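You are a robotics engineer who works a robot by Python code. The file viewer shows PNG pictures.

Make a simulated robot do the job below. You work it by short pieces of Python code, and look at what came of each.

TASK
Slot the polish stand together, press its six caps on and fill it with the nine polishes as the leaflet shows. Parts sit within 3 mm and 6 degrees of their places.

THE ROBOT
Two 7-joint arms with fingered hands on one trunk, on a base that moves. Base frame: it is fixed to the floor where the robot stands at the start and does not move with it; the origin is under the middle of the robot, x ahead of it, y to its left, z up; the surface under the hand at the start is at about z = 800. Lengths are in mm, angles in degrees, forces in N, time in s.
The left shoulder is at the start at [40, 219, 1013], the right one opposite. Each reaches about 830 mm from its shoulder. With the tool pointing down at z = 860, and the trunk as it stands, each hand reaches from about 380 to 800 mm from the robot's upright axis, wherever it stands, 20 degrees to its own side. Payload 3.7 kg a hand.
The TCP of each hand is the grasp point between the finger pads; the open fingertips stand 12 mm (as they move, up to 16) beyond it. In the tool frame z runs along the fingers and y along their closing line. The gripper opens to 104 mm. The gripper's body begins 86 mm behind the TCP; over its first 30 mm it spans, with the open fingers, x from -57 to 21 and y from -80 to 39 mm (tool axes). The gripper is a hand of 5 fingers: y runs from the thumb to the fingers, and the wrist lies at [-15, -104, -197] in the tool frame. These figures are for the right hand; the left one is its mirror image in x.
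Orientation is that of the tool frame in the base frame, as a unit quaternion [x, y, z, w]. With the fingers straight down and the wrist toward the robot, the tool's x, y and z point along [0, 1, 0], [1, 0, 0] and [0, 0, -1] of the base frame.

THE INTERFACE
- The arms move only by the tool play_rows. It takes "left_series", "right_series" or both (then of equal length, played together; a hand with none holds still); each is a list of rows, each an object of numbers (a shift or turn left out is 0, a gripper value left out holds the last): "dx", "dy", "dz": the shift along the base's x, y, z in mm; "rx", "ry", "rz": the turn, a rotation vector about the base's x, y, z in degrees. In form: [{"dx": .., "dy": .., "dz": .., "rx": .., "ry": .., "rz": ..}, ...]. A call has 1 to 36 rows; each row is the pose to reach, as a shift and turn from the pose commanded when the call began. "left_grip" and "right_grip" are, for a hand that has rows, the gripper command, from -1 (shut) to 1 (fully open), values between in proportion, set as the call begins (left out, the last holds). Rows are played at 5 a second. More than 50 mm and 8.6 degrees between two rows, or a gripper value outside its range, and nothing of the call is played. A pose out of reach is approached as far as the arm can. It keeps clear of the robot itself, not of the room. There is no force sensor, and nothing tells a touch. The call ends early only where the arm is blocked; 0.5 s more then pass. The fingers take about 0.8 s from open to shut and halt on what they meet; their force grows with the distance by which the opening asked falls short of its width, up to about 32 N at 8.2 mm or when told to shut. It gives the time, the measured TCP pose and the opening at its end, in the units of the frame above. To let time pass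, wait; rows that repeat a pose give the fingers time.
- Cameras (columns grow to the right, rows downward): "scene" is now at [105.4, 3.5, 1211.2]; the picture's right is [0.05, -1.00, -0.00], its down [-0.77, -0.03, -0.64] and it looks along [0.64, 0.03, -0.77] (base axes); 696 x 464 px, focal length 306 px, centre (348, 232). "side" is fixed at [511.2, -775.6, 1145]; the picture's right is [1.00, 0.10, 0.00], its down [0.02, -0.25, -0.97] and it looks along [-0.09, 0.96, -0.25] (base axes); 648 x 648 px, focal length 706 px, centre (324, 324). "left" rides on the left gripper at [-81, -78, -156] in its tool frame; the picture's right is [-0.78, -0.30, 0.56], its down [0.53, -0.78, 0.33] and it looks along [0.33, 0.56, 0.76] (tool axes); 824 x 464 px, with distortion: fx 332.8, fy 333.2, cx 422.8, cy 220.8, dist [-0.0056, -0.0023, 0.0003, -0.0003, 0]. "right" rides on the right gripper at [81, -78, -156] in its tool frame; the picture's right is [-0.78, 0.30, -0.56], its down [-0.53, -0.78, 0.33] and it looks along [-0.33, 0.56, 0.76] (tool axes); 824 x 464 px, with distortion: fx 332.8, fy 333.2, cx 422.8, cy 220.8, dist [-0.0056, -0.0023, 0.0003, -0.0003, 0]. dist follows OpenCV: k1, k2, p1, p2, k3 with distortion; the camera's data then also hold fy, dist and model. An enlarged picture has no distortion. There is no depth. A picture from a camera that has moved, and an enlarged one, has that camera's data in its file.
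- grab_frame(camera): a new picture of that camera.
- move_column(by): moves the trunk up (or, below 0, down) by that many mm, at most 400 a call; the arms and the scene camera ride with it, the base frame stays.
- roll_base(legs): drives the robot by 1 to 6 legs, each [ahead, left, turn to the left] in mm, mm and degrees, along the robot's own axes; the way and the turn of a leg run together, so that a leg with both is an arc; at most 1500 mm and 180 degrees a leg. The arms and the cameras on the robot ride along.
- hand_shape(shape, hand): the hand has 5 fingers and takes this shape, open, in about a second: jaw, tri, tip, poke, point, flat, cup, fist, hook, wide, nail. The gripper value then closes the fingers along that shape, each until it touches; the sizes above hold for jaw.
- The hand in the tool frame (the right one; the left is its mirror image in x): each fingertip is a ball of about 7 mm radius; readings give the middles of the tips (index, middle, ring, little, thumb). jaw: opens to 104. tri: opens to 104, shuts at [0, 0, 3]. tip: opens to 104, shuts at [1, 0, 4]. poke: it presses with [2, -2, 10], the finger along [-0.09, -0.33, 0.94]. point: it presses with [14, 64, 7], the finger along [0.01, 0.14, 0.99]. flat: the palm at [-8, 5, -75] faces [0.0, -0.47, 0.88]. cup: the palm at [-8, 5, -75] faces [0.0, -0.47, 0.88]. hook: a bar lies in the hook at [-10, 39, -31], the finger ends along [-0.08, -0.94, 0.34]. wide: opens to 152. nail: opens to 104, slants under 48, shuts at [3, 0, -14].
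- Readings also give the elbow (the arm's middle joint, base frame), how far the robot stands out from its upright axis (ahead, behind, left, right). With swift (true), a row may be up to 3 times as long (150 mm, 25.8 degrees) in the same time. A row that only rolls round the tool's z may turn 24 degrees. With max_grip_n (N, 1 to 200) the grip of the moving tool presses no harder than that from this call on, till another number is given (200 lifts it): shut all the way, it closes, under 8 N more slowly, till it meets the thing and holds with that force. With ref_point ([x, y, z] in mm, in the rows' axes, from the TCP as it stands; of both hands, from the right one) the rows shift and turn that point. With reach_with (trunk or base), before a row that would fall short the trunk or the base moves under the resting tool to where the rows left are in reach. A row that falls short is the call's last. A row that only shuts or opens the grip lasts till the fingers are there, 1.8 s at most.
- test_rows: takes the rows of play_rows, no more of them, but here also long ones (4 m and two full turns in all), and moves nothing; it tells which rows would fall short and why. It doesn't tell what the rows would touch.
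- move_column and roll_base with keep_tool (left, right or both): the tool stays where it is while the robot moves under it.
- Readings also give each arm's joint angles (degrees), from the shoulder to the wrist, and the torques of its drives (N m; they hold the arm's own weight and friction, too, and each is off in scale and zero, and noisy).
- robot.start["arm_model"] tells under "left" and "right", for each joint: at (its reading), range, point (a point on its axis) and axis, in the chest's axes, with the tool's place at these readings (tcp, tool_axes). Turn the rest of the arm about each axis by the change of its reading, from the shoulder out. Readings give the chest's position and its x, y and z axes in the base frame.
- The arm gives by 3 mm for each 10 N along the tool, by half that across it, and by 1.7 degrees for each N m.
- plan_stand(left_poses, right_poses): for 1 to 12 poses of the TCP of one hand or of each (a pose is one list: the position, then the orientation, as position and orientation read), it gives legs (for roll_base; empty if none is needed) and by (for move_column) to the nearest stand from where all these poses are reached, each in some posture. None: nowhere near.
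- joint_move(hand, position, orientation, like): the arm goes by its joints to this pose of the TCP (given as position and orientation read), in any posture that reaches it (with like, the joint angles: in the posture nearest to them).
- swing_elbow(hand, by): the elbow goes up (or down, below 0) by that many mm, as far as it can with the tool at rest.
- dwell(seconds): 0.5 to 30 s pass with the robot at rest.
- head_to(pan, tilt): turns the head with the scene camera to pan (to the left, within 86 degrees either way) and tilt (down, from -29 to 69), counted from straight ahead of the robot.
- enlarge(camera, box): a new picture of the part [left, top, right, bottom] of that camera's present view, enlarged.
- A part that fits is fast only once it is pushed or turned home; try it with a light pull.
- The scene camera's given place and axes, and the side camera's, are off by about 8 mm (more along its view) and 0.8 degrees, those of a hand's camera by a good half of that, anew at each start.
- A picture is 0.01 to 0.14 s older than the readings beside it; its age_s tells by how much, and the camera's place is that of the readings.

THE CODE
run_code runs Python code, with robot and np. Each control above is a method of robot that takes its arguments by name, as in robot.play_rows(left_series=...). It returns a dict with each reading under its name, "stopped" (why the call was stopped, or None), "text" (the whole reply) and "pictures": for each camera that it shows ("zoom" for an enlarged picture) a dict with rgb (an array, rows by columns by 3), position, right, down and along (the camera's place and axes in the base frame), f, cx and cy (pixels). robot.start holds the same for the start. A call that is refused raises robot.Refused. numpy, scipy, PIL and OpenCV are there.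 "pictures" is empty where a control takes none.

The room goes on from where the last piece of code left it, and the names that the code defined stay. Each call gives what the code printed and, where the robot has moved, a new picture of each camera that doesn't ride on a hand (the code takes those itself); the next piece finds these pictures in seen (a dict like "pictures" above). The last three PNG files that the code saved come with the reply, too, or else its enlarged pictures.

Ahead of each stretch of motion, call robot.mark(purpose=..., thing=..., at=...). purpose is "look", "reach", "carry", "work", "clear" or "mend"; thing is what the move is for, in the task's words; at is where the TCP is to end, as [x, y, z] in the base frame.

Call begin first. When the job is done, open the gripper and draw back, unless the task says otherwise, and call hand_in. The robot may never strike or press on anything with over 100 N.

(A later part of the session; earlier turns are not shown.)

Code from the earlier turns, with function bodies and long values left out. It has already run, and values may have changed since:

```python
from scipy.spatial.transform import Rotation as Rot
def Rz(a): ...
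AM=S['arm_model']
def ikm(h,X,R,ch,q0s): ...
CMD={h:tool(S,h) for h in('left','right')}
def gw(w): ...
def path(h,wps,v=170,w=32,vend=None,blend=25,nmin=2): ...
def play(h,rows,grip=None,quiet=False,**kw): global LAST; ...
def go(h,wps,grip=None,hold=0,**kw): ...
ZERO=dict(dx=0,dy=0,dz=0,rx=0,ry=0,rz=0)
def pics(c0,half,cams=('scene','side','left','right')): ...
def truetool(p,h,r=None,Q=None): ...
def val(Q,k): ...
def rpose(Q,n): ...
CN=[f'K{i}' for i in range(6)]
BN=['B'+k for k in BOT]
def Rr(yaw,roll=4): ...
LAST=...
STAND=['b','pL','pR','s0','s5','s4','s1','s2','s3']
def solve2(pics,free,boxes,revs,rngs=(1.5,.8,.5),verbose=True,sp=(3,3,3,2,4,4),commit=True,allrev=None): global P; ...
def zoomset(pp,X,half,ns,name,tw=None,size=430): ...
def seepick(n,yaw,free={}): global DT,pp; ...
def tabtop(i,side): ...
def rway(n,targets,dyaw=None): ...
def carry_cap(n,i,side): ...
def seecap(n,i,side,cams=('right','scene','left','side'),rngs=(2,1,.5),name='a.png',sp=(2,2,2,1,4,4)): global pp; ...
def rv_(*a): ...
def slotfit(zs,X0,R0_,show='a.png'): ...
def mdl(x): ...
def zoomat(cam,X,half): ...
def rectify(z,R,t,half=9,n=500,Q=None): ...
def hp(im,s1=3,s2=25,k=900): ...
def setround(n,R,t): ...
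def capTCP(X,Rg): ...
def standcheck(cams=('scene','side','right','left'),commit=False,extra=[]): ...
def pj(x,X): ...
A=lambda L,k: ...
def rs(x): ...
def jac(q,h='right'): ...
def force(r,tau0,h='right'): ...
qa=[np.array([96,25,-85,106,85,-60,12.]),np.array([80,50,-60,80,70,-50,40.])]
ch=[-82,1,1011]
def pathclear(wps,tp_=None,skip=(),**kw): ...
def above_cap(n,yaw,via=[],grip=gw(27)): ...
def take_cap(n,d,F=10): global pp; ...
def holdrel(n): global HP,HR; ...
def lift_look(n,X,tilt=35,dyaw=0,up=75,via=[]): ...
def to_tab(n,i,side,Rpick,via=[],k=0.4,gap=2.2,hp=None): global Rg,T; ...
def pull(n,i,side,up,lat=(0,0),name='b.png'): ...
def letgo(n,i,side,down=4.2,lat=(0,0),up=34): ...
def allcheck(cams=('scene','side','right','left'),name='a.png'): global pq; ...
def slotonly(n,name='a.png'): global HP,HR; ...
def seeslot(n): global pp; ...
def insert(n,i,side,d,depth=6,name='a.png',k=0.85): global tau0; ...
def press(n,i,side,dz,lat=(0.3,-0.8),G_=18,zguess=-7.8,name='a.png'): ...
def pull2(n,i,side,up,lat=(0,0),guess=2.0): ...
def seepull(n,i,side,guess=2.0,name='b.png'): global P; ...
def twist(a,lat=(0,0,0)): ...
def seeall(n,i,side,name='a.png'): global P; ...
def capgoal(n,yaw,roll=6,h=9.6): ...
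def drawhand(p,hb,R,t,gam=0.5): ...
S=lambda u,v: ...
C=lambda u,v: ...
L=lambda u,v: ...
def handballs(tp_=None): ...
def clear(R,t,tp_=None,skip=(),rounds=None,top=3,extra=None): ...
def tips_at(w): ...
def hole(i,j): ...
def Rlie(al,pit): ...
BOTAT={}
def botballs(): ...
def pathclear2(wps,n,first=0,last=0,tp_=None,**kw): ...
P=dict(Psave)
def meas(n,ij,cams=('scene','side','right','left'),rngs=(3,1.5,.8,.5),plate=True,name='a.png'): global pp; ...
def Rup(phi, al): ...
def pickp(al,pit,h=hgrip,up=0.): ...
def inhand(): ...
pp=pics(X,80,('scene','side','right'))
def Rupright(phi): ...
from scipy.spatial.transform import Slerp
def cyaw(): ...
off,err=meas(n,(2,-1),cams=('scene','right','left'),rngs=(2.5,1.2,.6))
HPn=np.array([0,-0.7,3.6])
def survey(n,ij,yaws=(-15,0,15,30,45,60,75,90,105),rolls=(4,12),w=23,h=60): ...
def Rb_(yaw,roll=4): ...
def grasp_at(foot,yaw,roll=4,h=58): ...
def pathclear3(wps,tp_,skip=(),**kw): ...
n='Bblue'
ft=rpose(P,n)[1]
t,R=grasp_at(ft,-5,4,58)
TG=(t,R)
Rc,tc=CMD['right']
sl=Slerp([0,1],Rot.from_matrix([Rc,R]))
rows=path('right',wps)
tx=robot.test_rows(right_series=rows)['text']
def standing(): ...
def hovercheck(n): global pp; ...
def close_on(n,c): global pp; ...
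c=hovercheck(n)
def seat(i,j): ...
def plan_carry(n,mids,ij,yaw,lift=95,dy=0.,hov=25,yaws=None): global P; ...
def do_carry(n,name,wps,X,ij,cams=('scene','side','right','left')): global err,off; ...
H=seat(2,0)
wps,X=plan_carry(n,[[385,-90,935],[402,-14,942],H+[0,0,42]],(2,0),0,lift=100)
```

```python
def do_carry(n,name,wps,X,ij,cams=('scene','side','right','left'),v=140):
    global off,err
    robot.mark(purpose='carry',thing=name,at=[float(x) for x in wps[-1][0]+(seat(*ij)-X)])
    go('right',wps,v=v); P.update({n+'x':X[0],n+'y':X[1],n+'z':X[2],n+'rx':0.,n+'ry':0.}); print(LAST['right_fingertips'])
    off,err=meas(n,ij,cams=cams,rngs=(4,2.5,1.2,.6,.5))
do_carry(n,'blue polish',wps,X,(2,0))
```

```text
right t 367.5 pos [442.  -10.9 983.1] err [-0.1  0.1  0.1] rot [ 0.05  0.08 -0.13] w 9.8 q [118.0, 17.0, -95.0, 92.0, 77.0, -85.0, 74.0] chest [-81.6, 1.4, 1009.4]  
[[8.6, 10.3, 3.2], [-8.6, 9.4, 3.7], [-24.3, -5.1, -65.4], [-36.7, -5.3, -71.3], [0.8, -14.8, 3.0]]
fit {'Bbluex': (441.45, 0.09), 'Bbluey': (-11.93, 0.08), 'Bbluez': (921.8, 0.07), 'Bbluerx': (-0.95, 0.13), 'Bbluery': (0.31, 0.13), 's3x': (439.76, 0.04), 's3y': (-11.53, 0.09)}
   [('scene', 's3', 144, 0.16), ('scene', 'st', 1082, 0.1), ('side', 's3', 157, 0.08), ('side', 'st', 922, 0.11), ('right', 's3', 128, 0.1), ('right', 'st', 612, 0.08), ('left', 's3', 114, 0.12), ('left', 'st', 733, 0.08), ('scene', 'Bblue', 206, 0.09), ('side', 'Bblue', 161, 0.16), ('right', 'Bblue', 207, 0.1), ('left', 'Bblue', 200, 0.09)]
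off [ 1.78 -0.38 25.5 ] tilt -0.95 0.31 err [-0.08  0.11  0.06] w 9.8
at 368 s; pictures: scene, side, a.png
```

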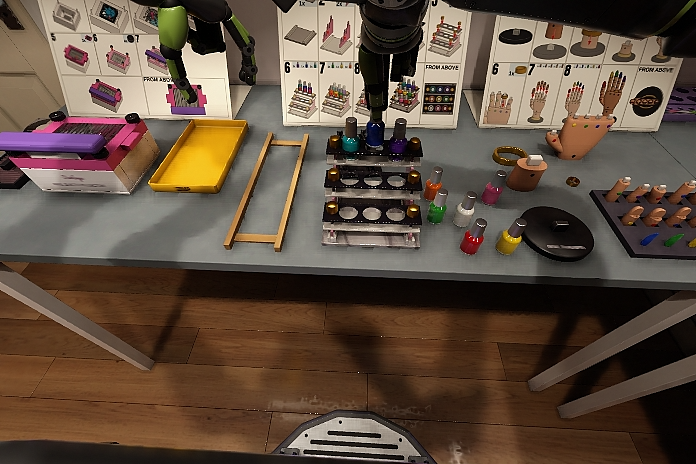

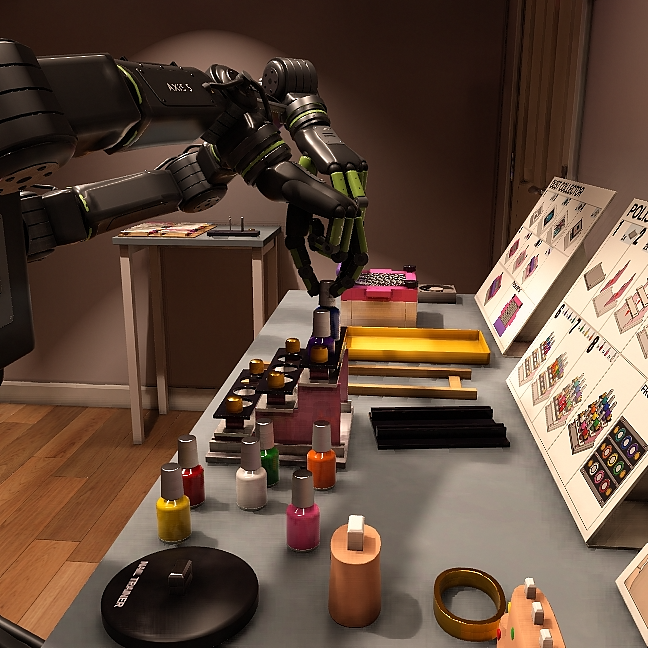

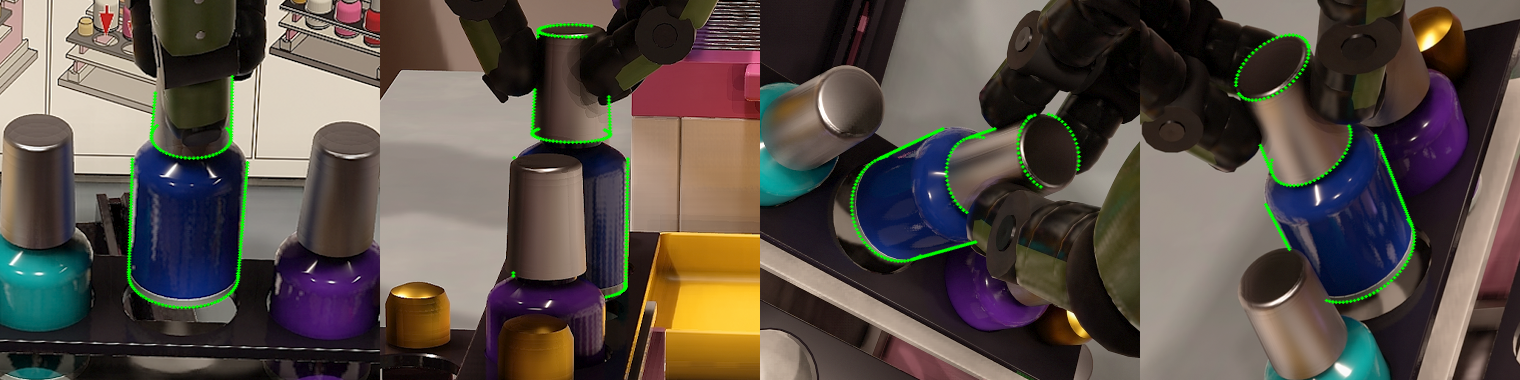

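```python
def insert(n,name,ij,opening=28,cams=('scene','side','right','left')):
    global off,err
    H=seat(*ij); c=err*0.5
    wps=rway(n,[H+c+[0,0,22.8],H+c+[0,0,13]],dyaw=cyaw())
    go('right',wps,v=28,w=10,blend=2); P[n+'x'],P[n+'y'],P[n+'z']=H+[0,0,13]
    off,err=meas(n,ij,cams=cams,rngs=(3,1.5,.6),name='b.png')
    if off[2]>16.5 or np.hypot(*off[:2])>1.6 or np.hypot(P[n+'rx'],P[n+'ry'])>3: print('NOT IN'); return False
    top=off[:2]+58*np.radians([P[n+'ry'],-P[n+'rx']])
    t=CMD['right'][1]+[-0.6*top[0]+0.4*err[0],-0.6*top[1]+0.4*err[1],-(off[2]-0.75)+0.6*err[2]-0.7]
    go('right',[(t,None)],v=35); P[n+'z']-=off[2]-0.75
    off,err=meas(n,ij,cams=cams,rngs=(2,1,.6),name='b.png')
    if off[2]>2.6: print('NOT DOWN'); return False
    robot.mark(purpose='clear',thing=name,at=[float(x) for x in t])
    play('right',[ZERO],grip=gw(opening)); BOTAT[n]=ij
    off,err=meas(n,ij,cams=cams,rngs=(2,1,.6)); return True
insert(n,'blue polish',(2,0),opening=32)
survey('Borange',(1,1),rolls=(4,14))
```

```text
right t 368.8 pos [438.7 -12.7 971.5] err [-1.2 -1.1  0.2] rot [ 0.15 -0.01 -0.09] w 9.8 q [117.0, 18.0, -95.0, 95.0, 75.0, -84.0, 77.0] chest [-81.6, 1.3, 1009.4]  
fit {'Bbluex': (439.11, 0.13), 'Bbluey': (-12.05, 0.13), 'Bbluez': (909.78, 0.09), 'Bbluerx': (-0.12, 0.19), 'Bbluery': (-0.28, 0.18), 's3x': (439.68, 0.04), 's3y': (-11.51, 0.09)}
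   [('scene', 's3', 136, 0.1), ('scene', 'st', 1157, 0.1), ('side', 's3', 154, 0.08), ('side', 'st', 998, 0.12), ('right', 's3', 123, 0.11), ('right', 'st', 594, 0.09), ('left', 's3', 121, 0.12), ('left', 'st', 779, 0.08), ('scene', 'Bblue', 138, 0.12), ('side', 'Bblue', 129, 0.15), ('right', 'Bblue', 158, 0.11), ('left', 'Bblue', 147, 0.08)]
off [-0.47 -0.52 13.48] tilt -0.12 -0.28 err [-1.23 -1.11  0.17] w 9.8
right t 369.9 pos [439.5 -12.7 957.4] err [-0.4 -0.9 -0.6] rot [ 0.07 -0.26 -0.08] w 9.6 q [115.0, 18.0, -96.0, 96.0, 74.0, -84.0, 78.0] chest [-81.6, 1.4, 1009.4]  
fit {'Bbluex': (438.86, 0.14), 'Bbluey': (-12.06, 0.15), 'Bbluez': (897.17, 0.08), 'Bbluerx': (-0.22, 0.2), 'Bbluery': (-0.12, 0.18), 's3x': (439.65, 0.04), 's3y': (-11.54, 0.08)}
   [('scene', 's3', 137, 0.19), ('scene', 'st', 1256, 0.11), ('side', 's3', 151, 0.07), ('side', 'st', 1094, 0.11), ('right', 's3', 112, 0.09), ('right', 'st', 613, 0.09), ('left', 's3', 138, 0.13), ('left', 'st', 822, 0.09), ('scene', 'Bblue', 147, 0.12), ('side', 'Bblue', 92, 0.18), ('right', 'Bblue', 129, 0.13), ('left', 'Bblue', 145, 0.11)]
off [-0.69 -0.49  0.87] tilt -0.22 -0.12 err [-0.39 -0.91 -0.6 ] w 9.6
right t 371.5 pos [439.2 -12.7 957.1] err [-0.7 -0.9 -0.9] rot [ 0.15 -0.01  0.07] w 30.9 q [115.0, 18.0, -96.0, 96.0, 74.0, -84.0, 78.0] chest [-81.6, 1.4, 1009.4]  
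fit {'Bbluex': (438.43, 0.13), 'Bbluey': (-12.31, 0.15), 'Bbluez': (897.16, 0.08), 'Bbluerx': (-0.23, 0.19), 'Bbluery': (0.03, 0.15), 's3x': (439.29, 0.04), 's3y': (-11.61, 0.08)}
   [('scene', 's3', 135, 0.17), ('scene', 'st', 1259, 0.12), ('side', 's3', 153, 0.07), ('side', 'st', 1155, 0.12), ('right', 's3', 102, 0.08), ('right', 'st', 625, 0.09), ('left', 's3', 135, 0.15), ('left', 'st', 814, 0.08), ('scene', 'Bblue', 123, 0.18), ('side', 'Bblue', 135, 0.13), ('right', 'Bblue', 167, 0.12), ('left', 'Bblue', 208, 0.1)]
off [-0.76 -0.68  0.87] tilt -0.23 0.03 err [-0.69 -0.91 -0.9 ] w 30.9
-15 4 [(9.7, 's3', 33), (14.1, 'K4', 34)] 29 | [(-8.2, 'Bteal', 7), (6.5, 's3', 0)] 26
-15 14 [(-1.3, 's3', 33), (1.3, 'K4', 34)] 26 | [(-6.4, 'Bteal', 7), (5.1, 's3', 0)] 21
0 4 [(12.5, 'Bgreen', 27), (18.4, 's3', 33)] 35 | [(-5.6, 'Bteal', 19), (7.1, 's3', 0)] 31
0 14 [(7.4, 's3', 33), (11.7, 'K4', 34)] 30 | [(-7.3, 'Bteal', 19), (5.7, 's3', 0)] 27
15 4 [(13.8, 'Bgreen', 28), (13.8, 's3', 9)] 35 | [(-7.7, 'Bteal', 19), (4.5, 'Bblue', 41)] 36
15 14 [(6.9, 's3', 10), (12.0, 's4', 8)] 35 | [(-3.6, 'Bteal', 18), (7.4, 's3', 0)] 32
30 4 [(4.0, 's3', 9), (6.6, 's4', 7)] 37 | [(-1.1, 'Bteal', 19), (3.0, 'Bblue', 41)] 39
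30 14 [(-2.9, 's3', 9), (1.9, 's4', 7)] 34 | [(1.3, 'Bteal', 13), (9.2, 's3', 12)] 38
45 4 [(-5.5, 's3', 9), (-3.4, 's4', 7)] 42 | [(3.1, 'Bteal', 38), (3.5, 'Bblue', 40)] 40
45 14 [(-9.6, 's3', 9), (-8.4, 's4', 7)] 36 | [(4.9, 'Bteal', 13), (9.6, 's3', 12)] 37
60 4 [(-8.7, 's3', 9), (-7.7, 's4', 7)] 48 | [(2.4, 'Bteal', 38), (2.6, 'Bblue', 39)] 44
60 14 [(-9.6, 's3', 9), (-9.1, 'K4', 10)] 40 | [(9.4, 'Bteal', 12), (10.8, 's3', 12)] 38
75 4 [(-8.7, 's3', 9), (-7.7, 's4', 6)] 45 | [(2.0, 'Bteal', 40), (5.8, 'Bblue', 39)] 47
75 14 [(-9.6, 's3', 9), (-8.9, 's4', 7)] 46 | [(9.1, 'Bteal', 40), (12.9, 's3', 12)] 42
90 4 [(-6.9, 's4', 7), (-6.5, 's3', 21)] 37 | [(1.3, 'Bteal', 39), (14.4, 'Bblue', 39)] 42
90 14 [(-7.6, 's4', 7), (-6.7, 's3', 9)] 44 | [(8.8, 'Bteal', 39), (16.2, 's3', 12)] 48
105 4 [(-7.5, 's4', 18), (-6.7, 's3', 21)] 29 | [(1.4, 'Bteal', 39), (15.9, 's3', 24)] 35
105 14 [(-6.2, 's4', 18), (-4.6, 's3', 21)] 36 | [(8.3, 'Bteal', 39), (16.0, 's3', 24)] 42
at 371 s; pictures: scene, side, b.png, a.png
```

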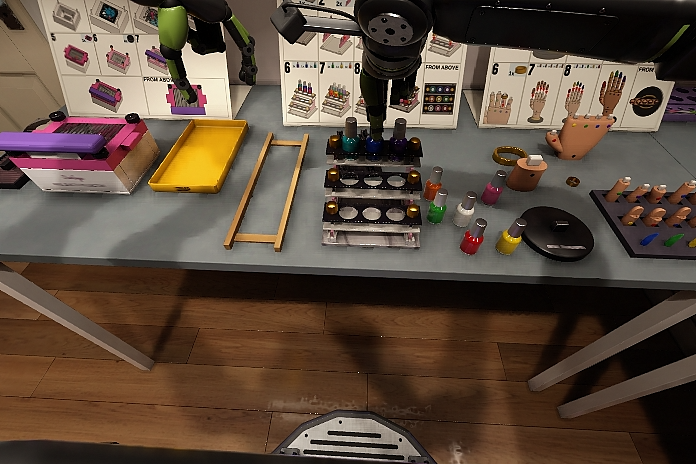

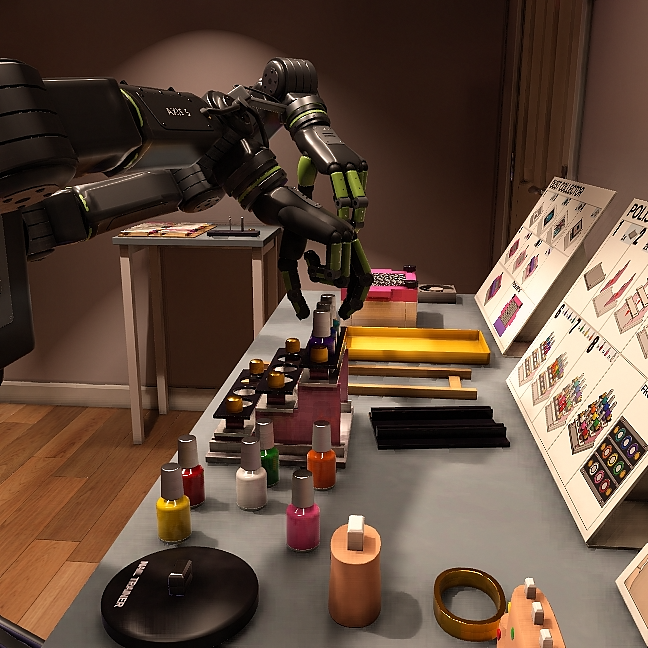

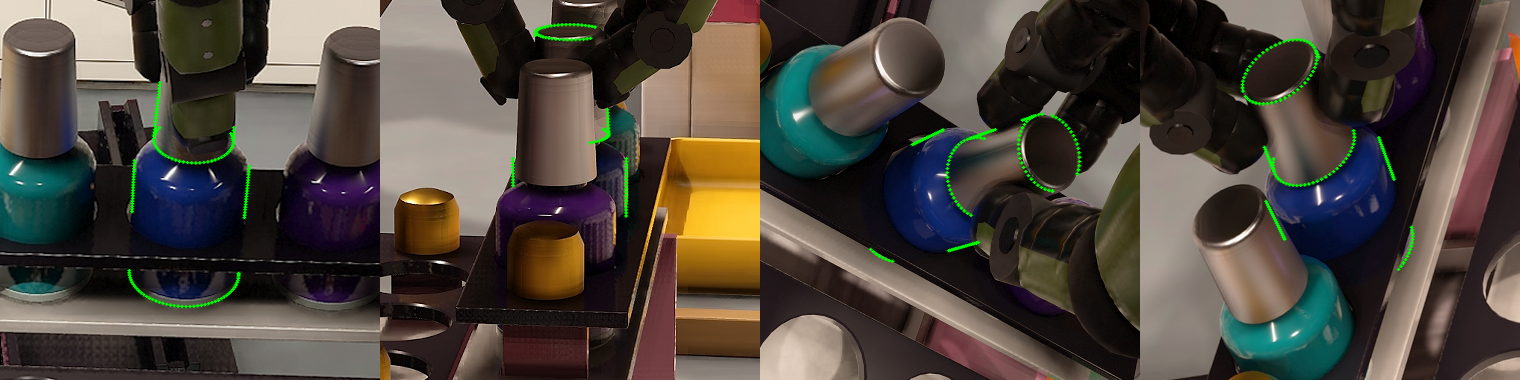

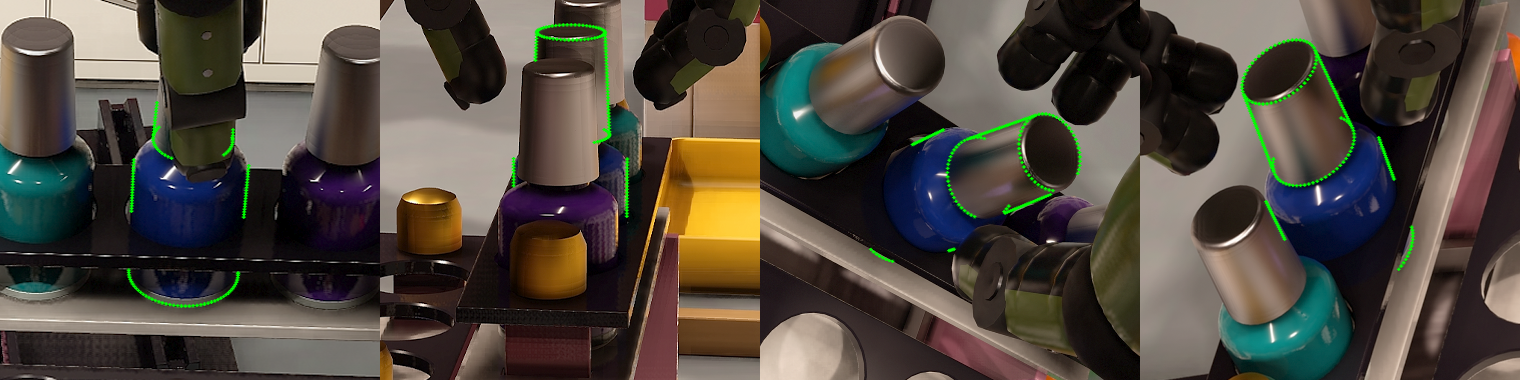

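```python
def Rg(yaw,roll=4,pit=0): return Rz(yaw)@rv_(0,-3-pit,0)@Rr(0,roll)
def gat(foot,yaw,roll,pit,h=58):
    R=Rg(yaw,roll,pit); return np.array(foot)+[0,0,h]-R@HPn,R
def withP(upd,f):
    global P
    S=P; P=dict(P)
    for k,X in upd.items(): P.update({k+'x':X[0],k+'y':X[1],k+'z':X[2],k+'rx':0.,k+'ry':0.})
    try: return f()
    finally: P=S
SEQ=[('Borange',(1,1)),('Byellow',(1,0)),('Bgreen',(1,-1)),('Bwhite',(0,1)),('Bpink',(0,0)),('Bred',(0,-1))]
import time; t0_=time.time()
upd={}
YW=list(range(-15,106,15))
for n_,ij in SEQ:
    print(n_,ij,'   yaws',YW)
    for roll,pit in((4,0),(12,0),(4,8),(4,14),(10,10)):
        def f():
            a=[clear(*gat(rpose(P,n_)[1],y,roll,pit)[::-1],tips_at(22),skip=(n_,),top=1)[0][0] for y in YW]
            b=[clear(*gat(seat(*ij),y,roll,pit)[::-1],tips_at(19),skip=(n_,),top=1)[0][0] for y in YW]
            return a,b
        a,b=withP(upd,f); print('  ',roll,pit,'pick',np.round(a).astype(int),'place',np.round(b).astype(int))
    upd[n_]=seat(*ij)
print(time.time()-t0_)
```

```text
Borange (1, 1)    yaws [-15, 0, 15, 30, 45, 60, 75, 90, 105]
   4 0 pick [ 9 12 14  4 -6 -9 -9 -8 -8] place [-8 -6 -7 -1  1  0 -1 -2 -2]
   12 0 pick [  0   8   7  -2 -10 -10  -9  -7  -7] place [-7 -7 -4  0  5  5  5  4  4]
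   4 8 pick [ 8  9 10  4 -1 -3 -3 -2 -2] place [-2  0 -2  1  2 -1 -1 -1 -3]
   4 14 pick [9 6 7 5 1 0 0 2 1] place [ 2  4  2  3  3 -1 -4 -1 -5]
   10 10 pick [ 1  8  5 -1 -3 -4 -3  0  0] place [-1  1  0  3  6  6  3  3  0]
Byellow (1, 0)    yaws [-15, 0, 15, 30, 45, 60, 75, 90, 105]
   4 0 pick [39 40 34 26 19 13 11 14 12] place [-8 -6 -8 -1  0 -4 -4 -2 -4]
   12 0 pick [37 37 33 24 16 11 10 14 13] place [-7 -7 -4  0 -2 -5 -5 -1 -4]
   4 8 pick [38 41 34 27 21 16 16 18 16] place [-3 -1 -3  1  1 -2 -2 -2 -3]
   4 14 pick [37 40 34 28 22 19 18 21 20] place [ 1  4  1  2  2  0 -4 -1 -5]
   10 10 pick [38 40 33 26 20 16 15 18 18] place [-1  0  0  2  0 -3 -2  2  0]
Bgreen (1, -1)    yaws [-15, 0, 15, 30, 45, 60, 75, 90, 105]
   4 0 pick [21 14  5  1 -3 -6 -6 -5 -6] place [-8 -6 -7 -1  0 -4 -4 -2 -4]
   12 0 pick [14  6 -1 -2 -6 -8 -7 -5 -5] place [-7 -6 -4  1 -2 -5 -5 -1 -4]
   4 8 pick [21 14  9  4  0 -2 -2 -2 -2] place [-2  0 -2  1  1 -2 -2 -1 -3]
   4 14 pick [21 16 11  6  3  1 -2 -4  0] place [ 2  4  2  3  2  0  0 -1 -5]
   10 10 pick [16  9  7  3 -1 -3 -2 -3  0] place [-1  1  0  3  0 -3 -2  2  0]
Bwhite (0, 1)    yaws [-15, 0, 15, 30, 45, 60, 75, 90, 105]
   4 0 pick [18 15 16 20 26 33 38 40 34] place [-8 -5 -7  0  1  0 -1 -1 -1]
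   12 0 pick [19 15 14 18 24 31 36 40 33] place [-7 -6 -4  1  5  6  5  5  4]
   4 8 pick [15 11 12 17 24 33 39 40 34] place [-2  0 -2  2  3  0 -1 -1 -3]
   4 14 pick [12  8  8 14 22 32 36 40 34] place [ 2  5  2  3  4  0 -4 -1 -5]
   10 10 pick [15 11 10 14 21 30 39 40 33] place [0 1 1 4 6 7 4 4 1]
Bpink (0, 0)    yaws [-15, 0, 15, 30, 45, 60, 75, 90, 105]
   4 0 pick [30 35 38 40 39 41 42 36 32] place [-8 -5 -7 -1  0 -4 -4 -2 -4]
   12 0 pick [32 36 41 46 48 48 42 37 32] place [-7 -6 -4  1 -2 -5 -5 -1 -4]
   4 8 pick [33 36 41 41 38 37 41 34 28] place [-2  0 -2  1  1 -2 -2 -1 -3]
   4 14 pick [34 37 41 42 37 34 37 33 26] place [ 2  4  2  3  2  0 -4 -1 -5]
   10 10 pick [34 37 41 46 44 42 42 35 29] place [ 0  1  1  3  0 -3 -2  2  0]
Bred (0, -1)    yaws [-15, 0, 15, 30, 45, 60, 75, 90, 105]
   4 0 pick [50 50 50 50 50 49 48 50 49] place [-8 -6 -7 -1  0 -4 -4 -2 -4]
   12 0 pick [50 50 50 50 49 47 48 50 50] place [-7 -7 -4  1 -2 -5 -5 -1 -4]
   4 8 pick [47 47 47 47 47 47 47 47 47] place [-2  0 -2  1  1 -2 -2 -1 -3]
   4 14 pick [45 45 45 45 45 45 45 45 45] place [ 2  4  2  3  2  0  0 -1 -5]
   10 10 pick [46 46 46 46 46 46 46 46 46] place [-1  1  0  3  0 -3 -2  2  0]
5.785899639129639
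at 371 s; pictures: none, as the robot has not moved
```

```python
upd={'Borange':seat(1,1)}
def f():
    for h in (58,61):
      for pit in (10,15,20,25,30):
        for roll in (0,4):
            o=[]
            for y in (-5,0,5,10,20,30):
                t,R=gat(seat(1,0),y,roll,pit,h); c=clear(R,t,tips_at(19),skip=('Byellow',),top=1)[0]; c2=clear(R,t,[[8.6,10,3.4],[-8.6,10,3.6],[0,0,0],[0,0,0],[0.5,-15,2.7]],skip=('Byellow',),top=1)[0]
                o.append(f'{c[0]:.0f}/{c2[0]:.0f}{c[1][-4:]}{c[2]}')
            print(h,pit,roll,o,round(ikm('right',*gat(seat(1,0),0,roll,pit,h),ch,qa)[0]))
withP(upd,f)
```

```text
58 10 0 ['2/5blue7', '1/5blue19', '-0/4blue19', '-1/3blue19', '-2/2blue19', '0/0blue19'] 28
58 10 4 ['2/6blue19', '1/4blue19', '-0/3blue19', '-1/3blue19', '-1/3blue16', '1/4blue16'] 30
58 15 0 ['4/9blue4', '4/8blue16', '3/7blue16', '2/6blue16', '1/5blue16', '2/3blue16'] 25
58 15 4 ['4/9blue4', '4/8blue16', '3/7blue16', '2/6blue16', '2/6blue16', '3/7blue13'] 27
58 20 0 ['6/12blue1', '7/11blue16', '5/10blue16', '4/9blue16', '3/8blue16', '4/6blue13'] 22
58 20 4 ['6/11blue1', '7/11blue16', '6/10blue16', '5/9blue16', '4/8blue16', '4/8blue13'] 24
58 25 0 ['8/13blue0', '8/13blue12', '7/12blue12', '6/11blue12', '5/10blue12', '5/9blue12'] 19
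58 25 4 ['7/13blue0', '8/14blue0', '8/13blue12', '7/12blue12', '6/10blue12', '5/8blue12'] 21
58 30 0 ['8/14blue0', '9/14blue12', '8/13blue12', '7/12blue12', '6/10blue12', '6/9blue12'] 17
58 30 4 ['8/14blue0', '9/14blue0', '9/13blue12', '8/12blue12', '6/10blue12', '6/9blue12'] 19
61 10 0 ['2/6blue6', '2/5blue18', '0/4blue18', '-1/3blue18', '-2/2blue18', '0/3blue18'] 28
61 10 4 ['2/6blue4', '1/5blue18', '-0/4blue18', '-1/3blue18', '-0/3blue18', '2/5blue16'] 30
61 15 0 ['5/9blue6', '5/9blue18', '3/8blue18', '2/7blue17', '1/6blue17', '2/5blue17'] 25
61 15 4 ['5/9blue4', '4/8blue18', '3/8blue18', '2/7blue17', '2/6blue16', '4/7blue16'] 27
61 20 0 ['7/12blue0', '7/12blue16', '6/10blue16', '5/10blue16', '4/8blue16', '4/8blue16'] 22
61 20 4 ['7/12blue0', '7/12blue16', '6/11blue16', '5/10blue16', '4/9blue16', '5/8blue12'] 24
61 25 0 ['8/14blue0', '9/14blue12', '8/13blue12', '7/12blue12', '6/11blue12', '5/9blue12'] 19
61 25 4 ['8/13blue0', '9/14blue0', '8/13blue12', '7/12blue12', '6/10blue12', '6/9blue12'] 21
61 30 0 ['9/15blue0', '10/14blue12', '9/13blue12', '8/12blue12', '7/11blue12', '6/10blue12'] 17
61 30 4 ['9/14blue0', '10/14blue0', '9/13blue12', '8/12blue12', '7/11blue12', '7/9blue12'] 19
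at 371 s; pictures: none, as the robot has not moved
```

```python
SEQ=[('Bgreen',(1,-1)),('Byellow',(1,0)),('Borange',(1,1)),('Bred',(0,-1)),('Bpink',(0,0)),('Bwhite',(0,1))]
upd={}
for n_,ij in SEQ:
    def f():
        for y in (-10,0,15,30):
            t,R=gat(rpose(P,n_)[1],y,3,19); b=ikm('right',t,R,ch,qa); t2,R2=gat(seat(*ij),y,3,17); b2=ikm('right',t2,R2,ch,qa)
            print(n_,y,clear(R,t,tips_at(22),skip=(n_,),top=1),round(b[0]),b[1].round(),'|',clear(R2,t2,tips_at(19),skip=(n_,),top=1),round(b2[0]),b2[1].round())
    withP(upd,f); upd[n_]=seat(*ij)
print(AM['right']['range'])
```

```text
Bgreen -10 [(19.4, 'Borange', 2)] 12 [ 105.   36. -107.  132.   38.  -96.  107.] | [(4.3, 'Bpurple', 4)] 24 [ 122.   19. -108.  120.   60.  -91.  111.]
Bgreen 0 [(17.3, 's3', 8)] 10 [ 94.  44. -95. 134.  31. -90.  92.] | [(6.0, 'Bpurple', 16)] 20 [ 116.   26. -102.  124.   53.  -88.  100.]
Bgreen 15 [(12.7, 's2', 4)] 9 [ 78.  53. -78. 135.  31. -76.  70.] | [(3.3, 'Bpurple', 16)] 17 [104.  36. -91. 127.  47. -80.  81.]
Bgreen 30 [(7.9, 's2', 4)] 12 [ 67.  59. -64. 132.  42. -59.  47.] | [(4.0, 'Bpurple', 13)] 18 [ 93.  43. -79. 126.  51. -68.  59.]
Byellow -10 [(38.5, 'Bred', 24)] -207 [  43.   48.  -35.  144.   22. -111.   59.] | [(3.8, 'Bblue', 4)] 24 [ 122.   12. -108.  115.   62.  -91.  113.]
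Byellow 0 [(40.0, 'Bred', 1)] -213 [  29.   45.  -15.  144.   29. -101.   41.] | [(5.1, 'Bblue', 16)] 25 [ 117.   19. -103.  119.   55.  -88.  103.]
Byellow 15 [(34.0, 'Bred', 1)] -80 [ 15.  49.   1. 144.  44. -83.  27.] | [(2.5, 'Bblue', 16)] 21 [107.  29. -93. 123.  48. -81.  85.]
Byellow 30 [(28.3, 'Bred', 1)] 4 [ 29.  90. -30. 140.  56. -37.  36.] | [(3.3, 'Bblue', 13)] 21 [ 95.  36. -82. 123.  49. -70.  64.]
Borange -10 [(13.8, 'K2', 33)] 24 [ 97.  36. -99. 120.  34. -91.  96.] | [(4.1, 'Bteal', 4)] 24 [ 122.    5. -107.  109.   64.  -91.  113.]
Borange 0 [(15.9, 's3', 9)] 22 [ 87.  42. -88. 122.  30. -84.  82.] | [(5.8, 'Bteal', 16)] 27 [ 118.   11. -103.  114.   57.  -88.  105.]
Borange 15 [(11.5, 's3', 8)] 21 [ 75.  49. -74. 123.  33. -70.  62.] | [(3.0, 'Bteal', 16)] 25 [108.  21. -95. 119.  49. -81.  89.]
Borange 30 [(6.8, 's3', 8)] 25 [ 67.  53. -63. 119.  46. -56.  39.] | [(3.8, 'Bteal', 13)] 24 [ 98.  29. -85. 120.  47. -72.  68.]
Bred -10 [(21.4, 'Bwhite', 2)] -140 [  75.   45.  -74.  144.   29. -115.   87.] | [(4.3, 'Bgreen', 4)] 15 [ 124.   16. -111.  129.   61.  -93.  123.]
Bred 0 [(23.4, 'Bwhite', 2)] -220 [  44.   37.  -37.  144.   19. -112.   52.] | [(5.9, 'Bgreen', 16)] 11 [ 118.   24. -107.  133.   52.  -91.  112.]
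Bred 15 [(21.7, 'Bwhite', 14)] -190 [  28.   33.  -13.  144.   32. -100.   27.] | [(3.2, 'Bgreen', 16)] 7 [105.  36. -96. 137.  43. -84.  91.]
Bred 30 [(21.5, 'Bwhite', 13)] -9 [ 37.  70. -33. 144.  48. -59.  40.] | [(4.0, 'Bgreen', 13)] 8 [ 91.  45. -82. 136.  44. -72.  67.]
Bpink -10 [(35.5, 'arm', 12)] 19 [ 82.  57. -82. 125.  29. -84.  79.] | [(4.5, 'Byellow', 4)] 21 [ 124.    8. -110.  123.   64.  -93.  125.]
Bpink 0 [(37.4, 'arm', 12)] 18 [ 73.  62. -72. 126.  31. -73.  67.] | [(6.1, 'Byellow', 16)] 16 [ 119.   15. -107.  128.   55.  -91.  115.]
Bpink 15 [(41.6, 'arm', 12)] 21 [ 62.  67. -58. 123.  43. -57.  46.] | [(3.4, 'Byellow', 16)] 11 [108.  27. -98. 133.  45. -85.  96.]
Bpink 30 [(41.2, 'arm', 40)] 28 [ 55.  68. -49. 116.  64. -46.  18.] | [(4.2, 'Byellow', 13)] 10 [ 95.  37. -86. 134.  42. -75.  73.]
Bwhite -10 [(43.1, 'table', 24)] 8 [  98.   47. -100.  136.   33.  -95.   98.] | [(4.7, 'Borange', 4)] 22 [ 124.    1. -109.  117.   66.  -93.  125.]
Bwhite 0 [(43.1, 'table', 24)] 7 [ 86.  55. -87. 137.  30. -87.  83.] | [(6.3, 'Borange', 16)] 22 [ 120.    8. -107.  122.   58.  -91.  117.]
Bwhite 15 [(43.1, 'table', 24)] 7 [ 71.  63. -70. 137.  34. -69.  63.] | [(3.6, 'Borange', 16)] 16 [ 110.   19. -100.  128.   46.  -85.  100.]
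Bwhite 30 [(43.1, 'table', 24)] 12 [ 59.  67. -56. 132.  49. -53.  39.] | [(4.4, 'Borange', 13)] 14 [ 97.  28. -89. 130.  42. -76.  78.]
[[-66.0, 170.0], [-23.0, 147.0], [-147.0, 147.0], [2.0, 144.0], [-164.0, 164.0], [-115.0, 115.0], [-172.0, 172.0]]
at 371 s; pictures: none, as the robot has not moved
```

```python
def plan_reach(n,mids,yaw,roll=3,pit=19,h=58,up=36,hov=28,above=70):
    global TG
    t,R=gat(rpose(P,n)[1],yaw,roll,pit,h); TG=(t,R); Rc,tc=CMD['right']; sl=Slerp([0,1],Rot.from_matrix([Rc,R]))
    wps=[(tc+[0,0,up],None)]+[(np.array(m,float),sl(u).as_matrix()) for m,u in mids]+[(t+[0,0,above],R),(t+[0,0,hov],R)]
    print(pathclear3(wps+[(t,R)],tips_at(22),v=150), clear(R,t,tips_at(23),skip=(n,)))
    tx=robot.test_rows(right_series=path('right',wps+[(t,R)],v=150))['text']; print(tx[:200] if 'every row' not in tx else 'in reach'); assert 'every row is in reach' in tx
    return wps
n='Bgreen'
wps=plan_reach(n,[([405,-112,992],0.8)],0)
```

```text
[(3.5, 'Bblue'), (10.7, 'Bblue'), (21.8, 'Bblue'), (21.1, 'Bpurple'), (25.4, 'Bpurple'), (39.7, 'Bpurple'), (44.2, 'K4'), (34.4, 's3'), (23.7, 's3'), (6.4, 'Bgreen'), (3.0, 'Bgreen'), (2.2, 'Bgreen')] [(17.1, 's3', 8), (18.2, 's4', 6), (18.9, 's2', 4)]
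in reach
at 371 s; pictures: scene, side
```

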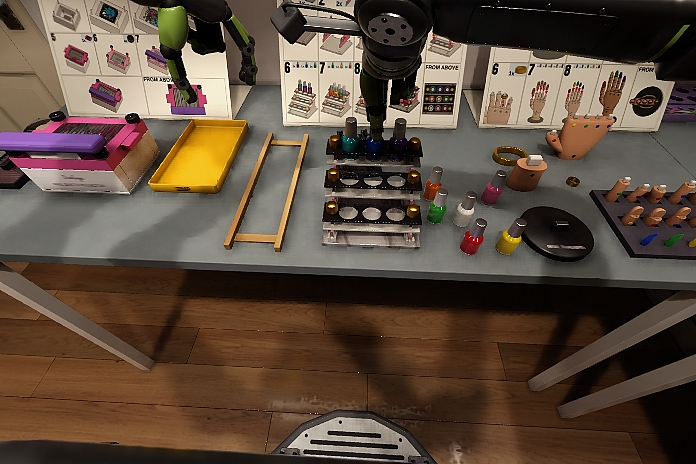

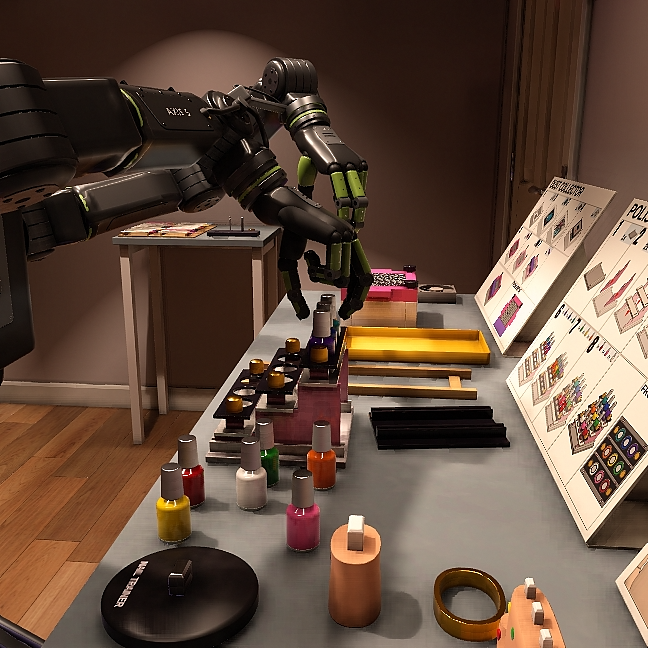

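```python
robot.mark(purpose='reach',thing='green polish',at=[float(x) for x in TG[0]])
r=go('right',wps,grip=gw(37),v=150); print(LAST['right_fingertips'])
c=hovercheck(n); print(c)
if np.linalg.norm(c)<3: close_on(n,c)
```

```text
right t 374.1 pos [ 389.4 -128.7  891.6] err [ 0.9 -1.5  0.9] rot [0.27 0.24 0.05] w 34.9 q [111.0, 43.0, -106.0, 134.0, 40.0, -85.0, 98.0] chest [-82.6, 0.8, 1010.3]  
[[9.2, 26.2, 4.2], [-8.0, 26.1, 3.1], [-24.7, -6.9, -55.0], [-37.1, -8.2, -62.0], [0.0, -25.7, 3.2]]
fit {'Bgreenx': (389.24, 0.05), 'Bgreeny': (-127.52, 0.05)}
   [('scene', 'st', 889, 0.15), ('side', 'st', 1283, 0.11), ('right', 'st', 556, 0.1), ('scene', 'Bgreen', 238, 0.13), ('side', 'Bgreen', 194, 0.11), ('right', 'Bgreen', 261, 0.1)]
true-cmd [ 1.27 -2.21  2.35] err [ 0.87 -1.52  0.9 ] bottle moved [ 0.02 -0.15  0.  ]
[-0.82  1.31 -0.95]
right t 375.2 pos [ 388.  -125.6  862. ] err [0.3 0.3 0.3] rot [0.27 0.24 0.05] w 34.9 q [106.0, 42.0, -108.0, 134.0, 34.0, -85.0, 100.0] chest [-82.5, 0.9, 1010.3]  
right t 376.5 pos [ 387.8 -125.9  862. ] err [ 0.1 -0.   0.3] rot [0.27 0.24 0.05] w 10.6 q [106.0, 42.0, -108.0, 134.0, 35.0, -85.0, 100.0] chest [-82.6, 0.9, 1010.3]  
[[8.9, 9.9, 5.1], [-9.1, 14.2, 4.2], [-25.6, -7.0, -57.1], [-36.0, -7.5, -63.3], [0.4, -15.0, 3.0]]
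fit {'Bgreenx': (389.79, 0.11), 'Bgreeny': (-127.82, 0.11), 'Bgreenz': (801.4, 0.09), 'Bgreenrx': (0.07, 0.19), 'Bgreenry': (-0.97, 0.17)}
   [('scene', 'st', 427, 0.17), ('side', 'st', 997, 0.09), ('right', 'st', 356, 0.09), ('scene', 'Bgreen', 115, 0.14), ('side', 'Bgreen', 152, 0.11), ('right', 'Bgreen', 199, 0.1)]
true-cmd [-0.26  0.93  0.7 ] [0.29 0.19 0.09]
tips h [59.4 62.6 52.9] r [15.2 14.7 14.6] radial in tool [[11.7, 9.3, 3.0], [-6.1, 12.4, 5.0], [3.0, -13.3, -5.2]] axis in tool [-0.04  0.36 -0.93] al 92.8
at 377 s; pictures: scene, side, a.png
```

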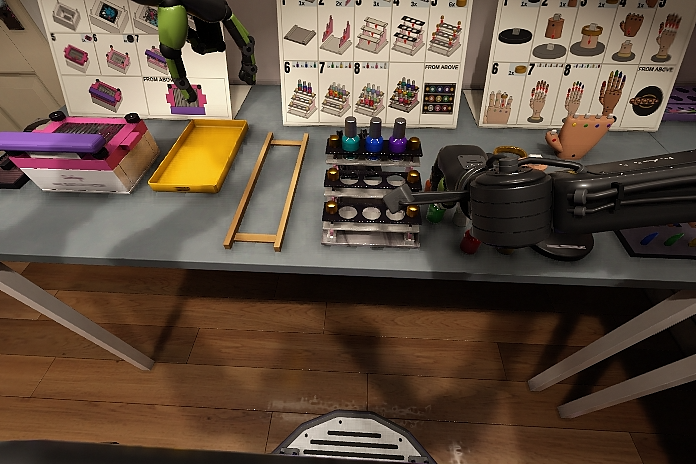

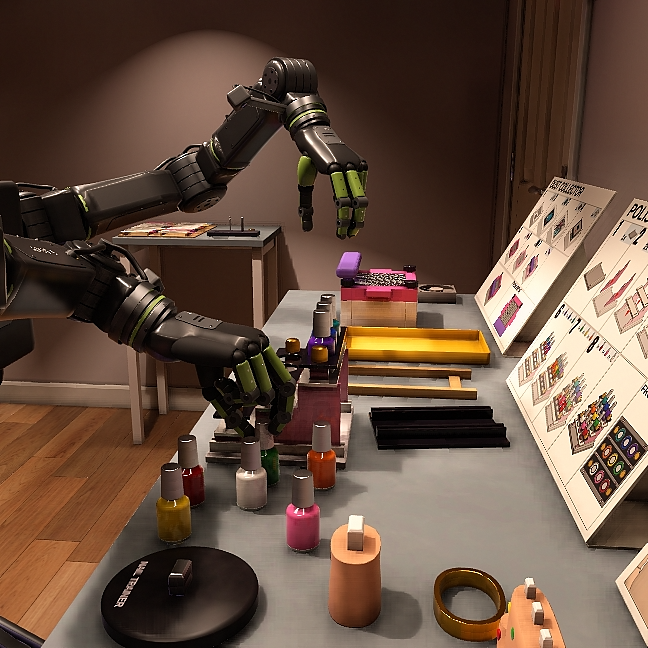

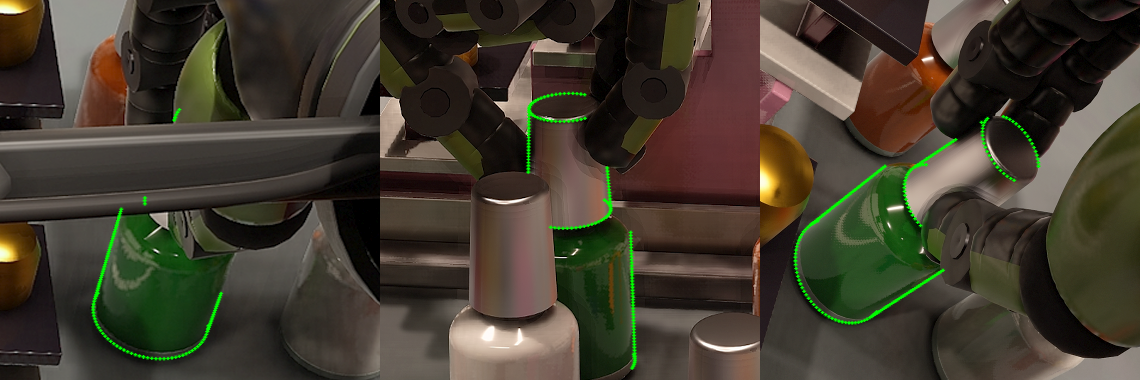

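```python
def hovercheck(n):
    global pp
    ft=rpose(P,n)[1]
    pp=pics(ft+[0,0,45],75,('scene','side','right'))
    solve2(pp,{n:['x','y']},STAND,[k for k in standing() if k!=n],rngs=(2.5,1.2,.6))
    R_,t_=truetool(pp[2],'right'); err=np.array(LAST['right_position'])-CMD['right'][1]; d=t_-CMD['right'][1]
    print('true-cmd',d.round(2),'err',err.round(2),'bottle moved',(rpose(P,n)[1]-ft).round(2))
    return rpose(P,n)[1]-ft-0.5*(d-err)
H=seat(1,-1); f0=rpose(P,n)[1]
wps,X=plan_carry(n,[[389,-95,920],H+[-1,2,50]],(1,-1),0,lift=105,dy=1.5)
```

```text
[(17.5, 'Bwhite'), (17.5, 'Bwhite'), (22.8, 'Bwhite'), (25.1, 's2'), (18.1, 'K2'), (15.8, 's3'), (13.4, 's3'), (4.8, 'K2'), (4.6, 'K2')]
every row is in reach
right fi
at 377 s; pictures: scene, side
```

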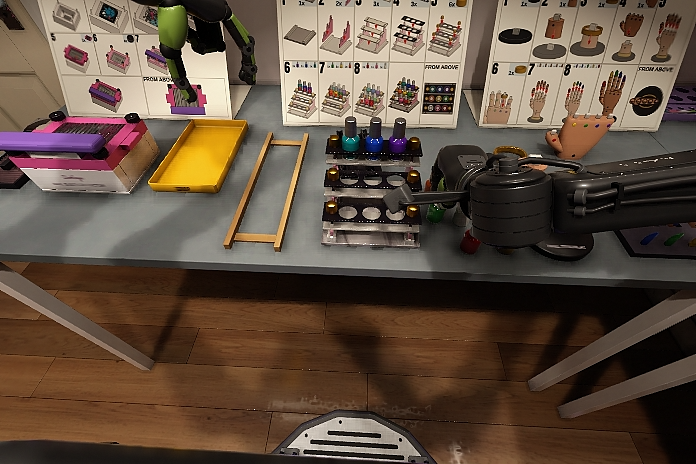

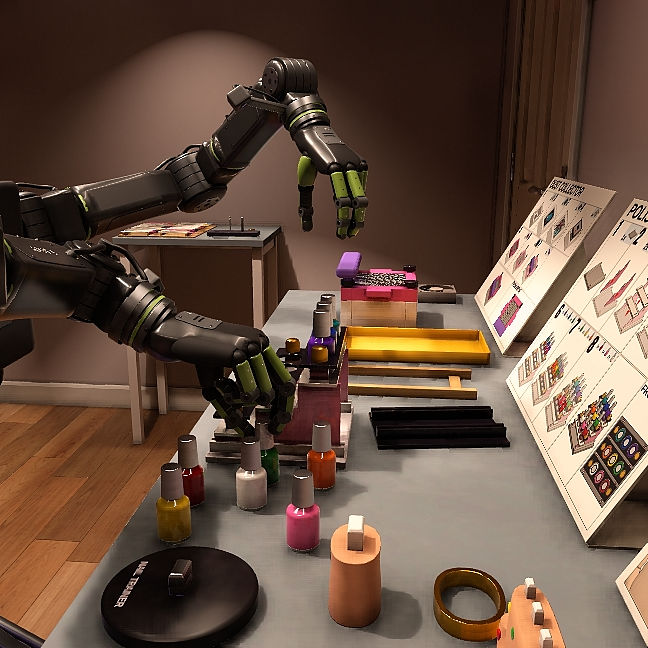

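```python
robot.mark(purpose='carry',thing='green polish',at=[float(x) for x in wps[-1][0]+(H-X)])
go('right',[(CMD['right'][1]+[0,0,105],None)],v=140); P[n+'z']+=105; print(LAST['right_fingertips'])
Xb=rpose(P,n)[1]; pp=pics(Xb+[0,0,30],75,('scene','side','right'))
zoomset(pp,Xb+[0,0,30],50,[n],'b.png',size=380)
solve2(pp,{n:['x','y','z','rx','ry']},STAND,[k for k in BN+CN if k!=n],rngs=(4,2.5,1.2,.6)); inhand()
zoomset(pp,Xb+[0,0,30],50,[n],'a.png',size=380)
```

```text
right t 378.2 pos [ 387.8 -128.1  968. ] err [ 0.1 -2.2  1.3] rot [0.11 0.24 0.02] w 10.3 q [119.0, 43.0, -99.0, 131.0, 54.0, -85.0, 90.0] chest [-82.4, -0.1, 1012.3]  
[[8.8, 9.5, 4.0], [-8.8, 14.1, 3.7], [-25.7, -4.4, -65.9], [-36.9, -4.5, -69.5], [0.1, -13.9, 3.8]]
fit {'Bgreenx': (392.08, 0.09), 'Bgreeny': (-129.68, 0.11), 'Bgreenz': (907.29, 0.07), 'Bgreenrx': (-0.01, 0.17), 'Bgreenry': (-3.19, 0.15)}
   [('scene', 'st', 1227, 0.12), ('side', 'st', 1444, 0.12), ('right', 'st', 1159, 0.09), ('scene', 'Bgreen', 180, 0.15), ('side', 'Bgreen', 240, 0.09), ('right', 'Bgreen', 200, 0.08)]
true-cmd [-0.68 -2.11  2.41] [0.21 0.25 0.05]
tips h [60.9 63.4 54. ] r [13.5 14.7 13.7] radial in tool [[10.4, 8.4, 2.3], [-7.1, 12.1, 4.4], [1.4, -12.9, -4.4]] axis in tool [-0.05  0.32 -0.95] al 92.8
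at 378 s; pictures: scene, side, b.png, a.png
```

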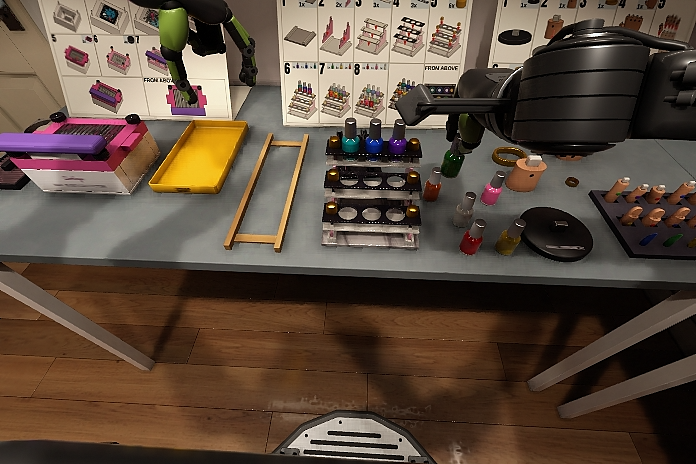

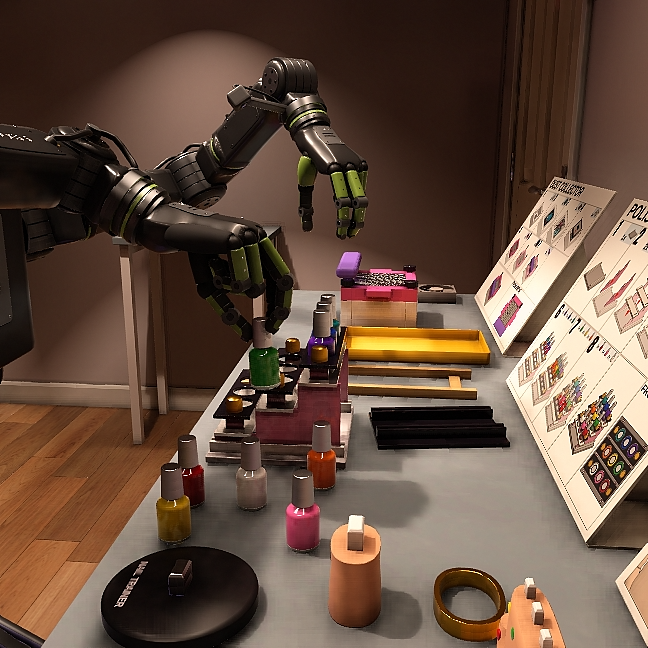

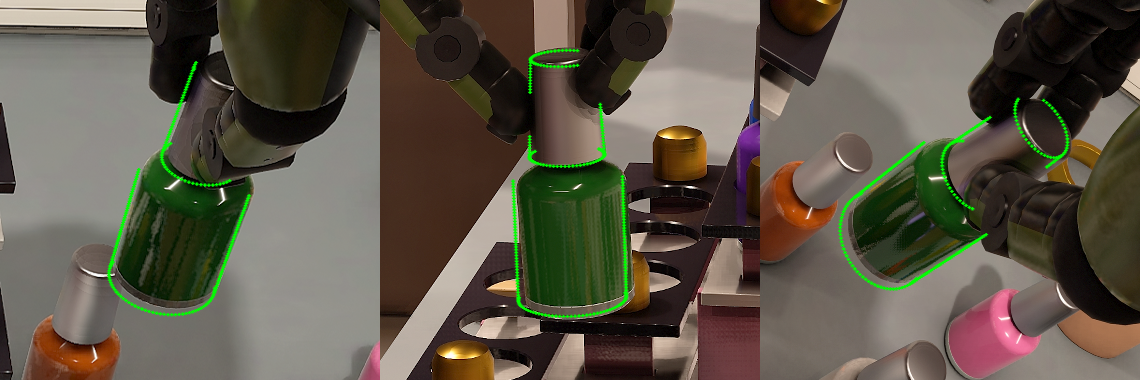

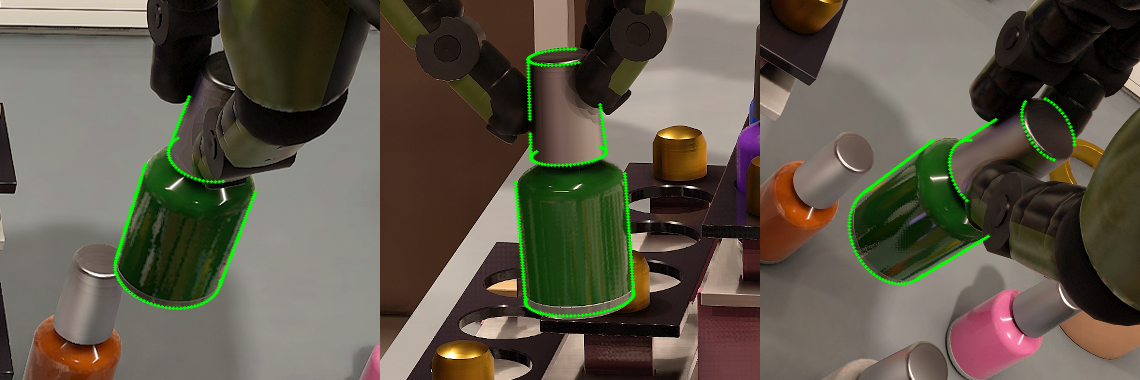

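```python
holdrel(n); e_=np.array(LAST['right_position'])-CMD['right'][1]
wps=rway(n,[np.array([390,-100,921.])+e_,H+[-1,1.5,50]+e_,H+[0,1.5,25]+e_],dyaw=0); X=H+[0,1.5,25]
do_carry(n,'green polish',wps,X,(1,-1),v=110); inhand()
```

```text
right t 380.1 pos [391.8 -46.7 954.3] err [-0.2 -0.2  1.4] rot [-0.07 -0.15  0.08] w 10.3 q [118.0, 27.0, -99.0, 122.0, 58.0, -88.0, 96.0] chest [-82.1, 1.5, 1010.9]  
[[8.8, 9.5, 4.0], [-8.8, 14.1, 3.7], [-25.7, -4.4, -65.9], [-36.9, -4.5, -69.5], [0.1, -13.9, 3.8]]
fit {'Bgreenx': (393.87, 0.08), 'Bgreeny': (-49.73, 0.09), 'Bgreenz': (894.22, 0.07), 'Bgreenrx': (-0.08, 0.16), 'Bgreenry': (-0.54, 0.13), 's2x': (393.28, 0.05), 's2y': (-11.55, 0.09)}
   [('scene', 's2', 147, 0.13), ('scene', 'st', 902, 0.11), ('side', 's2', 109, 0.14), ('side', 'st', 1549, 0.11), ('right', 's2', 119, 0.12), ('right', 'st', 690, 0.08), ('left', 's2', 121, 0.08), ('left', 'st', 881, 0.1), ('scene', 'Bgreen', 149, 0.13), ('side', 'Bgreen', 223, 0.16), ('right', 'Bgreen', 193, 0.12), ('left', 'Bgreen', 184, 0.15)]
off [ 0.84 -0.18 27.93] tilt -0.08 -0.54 err [-0.21 -0.19  1.39] w 10.3
true-cmd [-0.96  0.17  2.15] [-0.08 -0.12  0.1 ]
tips h [59.6 62.2 52.9] r [14.4 13.4 14.6] radial in tool [[12.0, 7.8, 2.0], [-5.5, 11.5, 4.1], [3.0, -13.5, -4.7]] axis in tool [-0.05  0.32 -0.95] al 93.0
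at 380 s; pictures: scene, side, a.png
```

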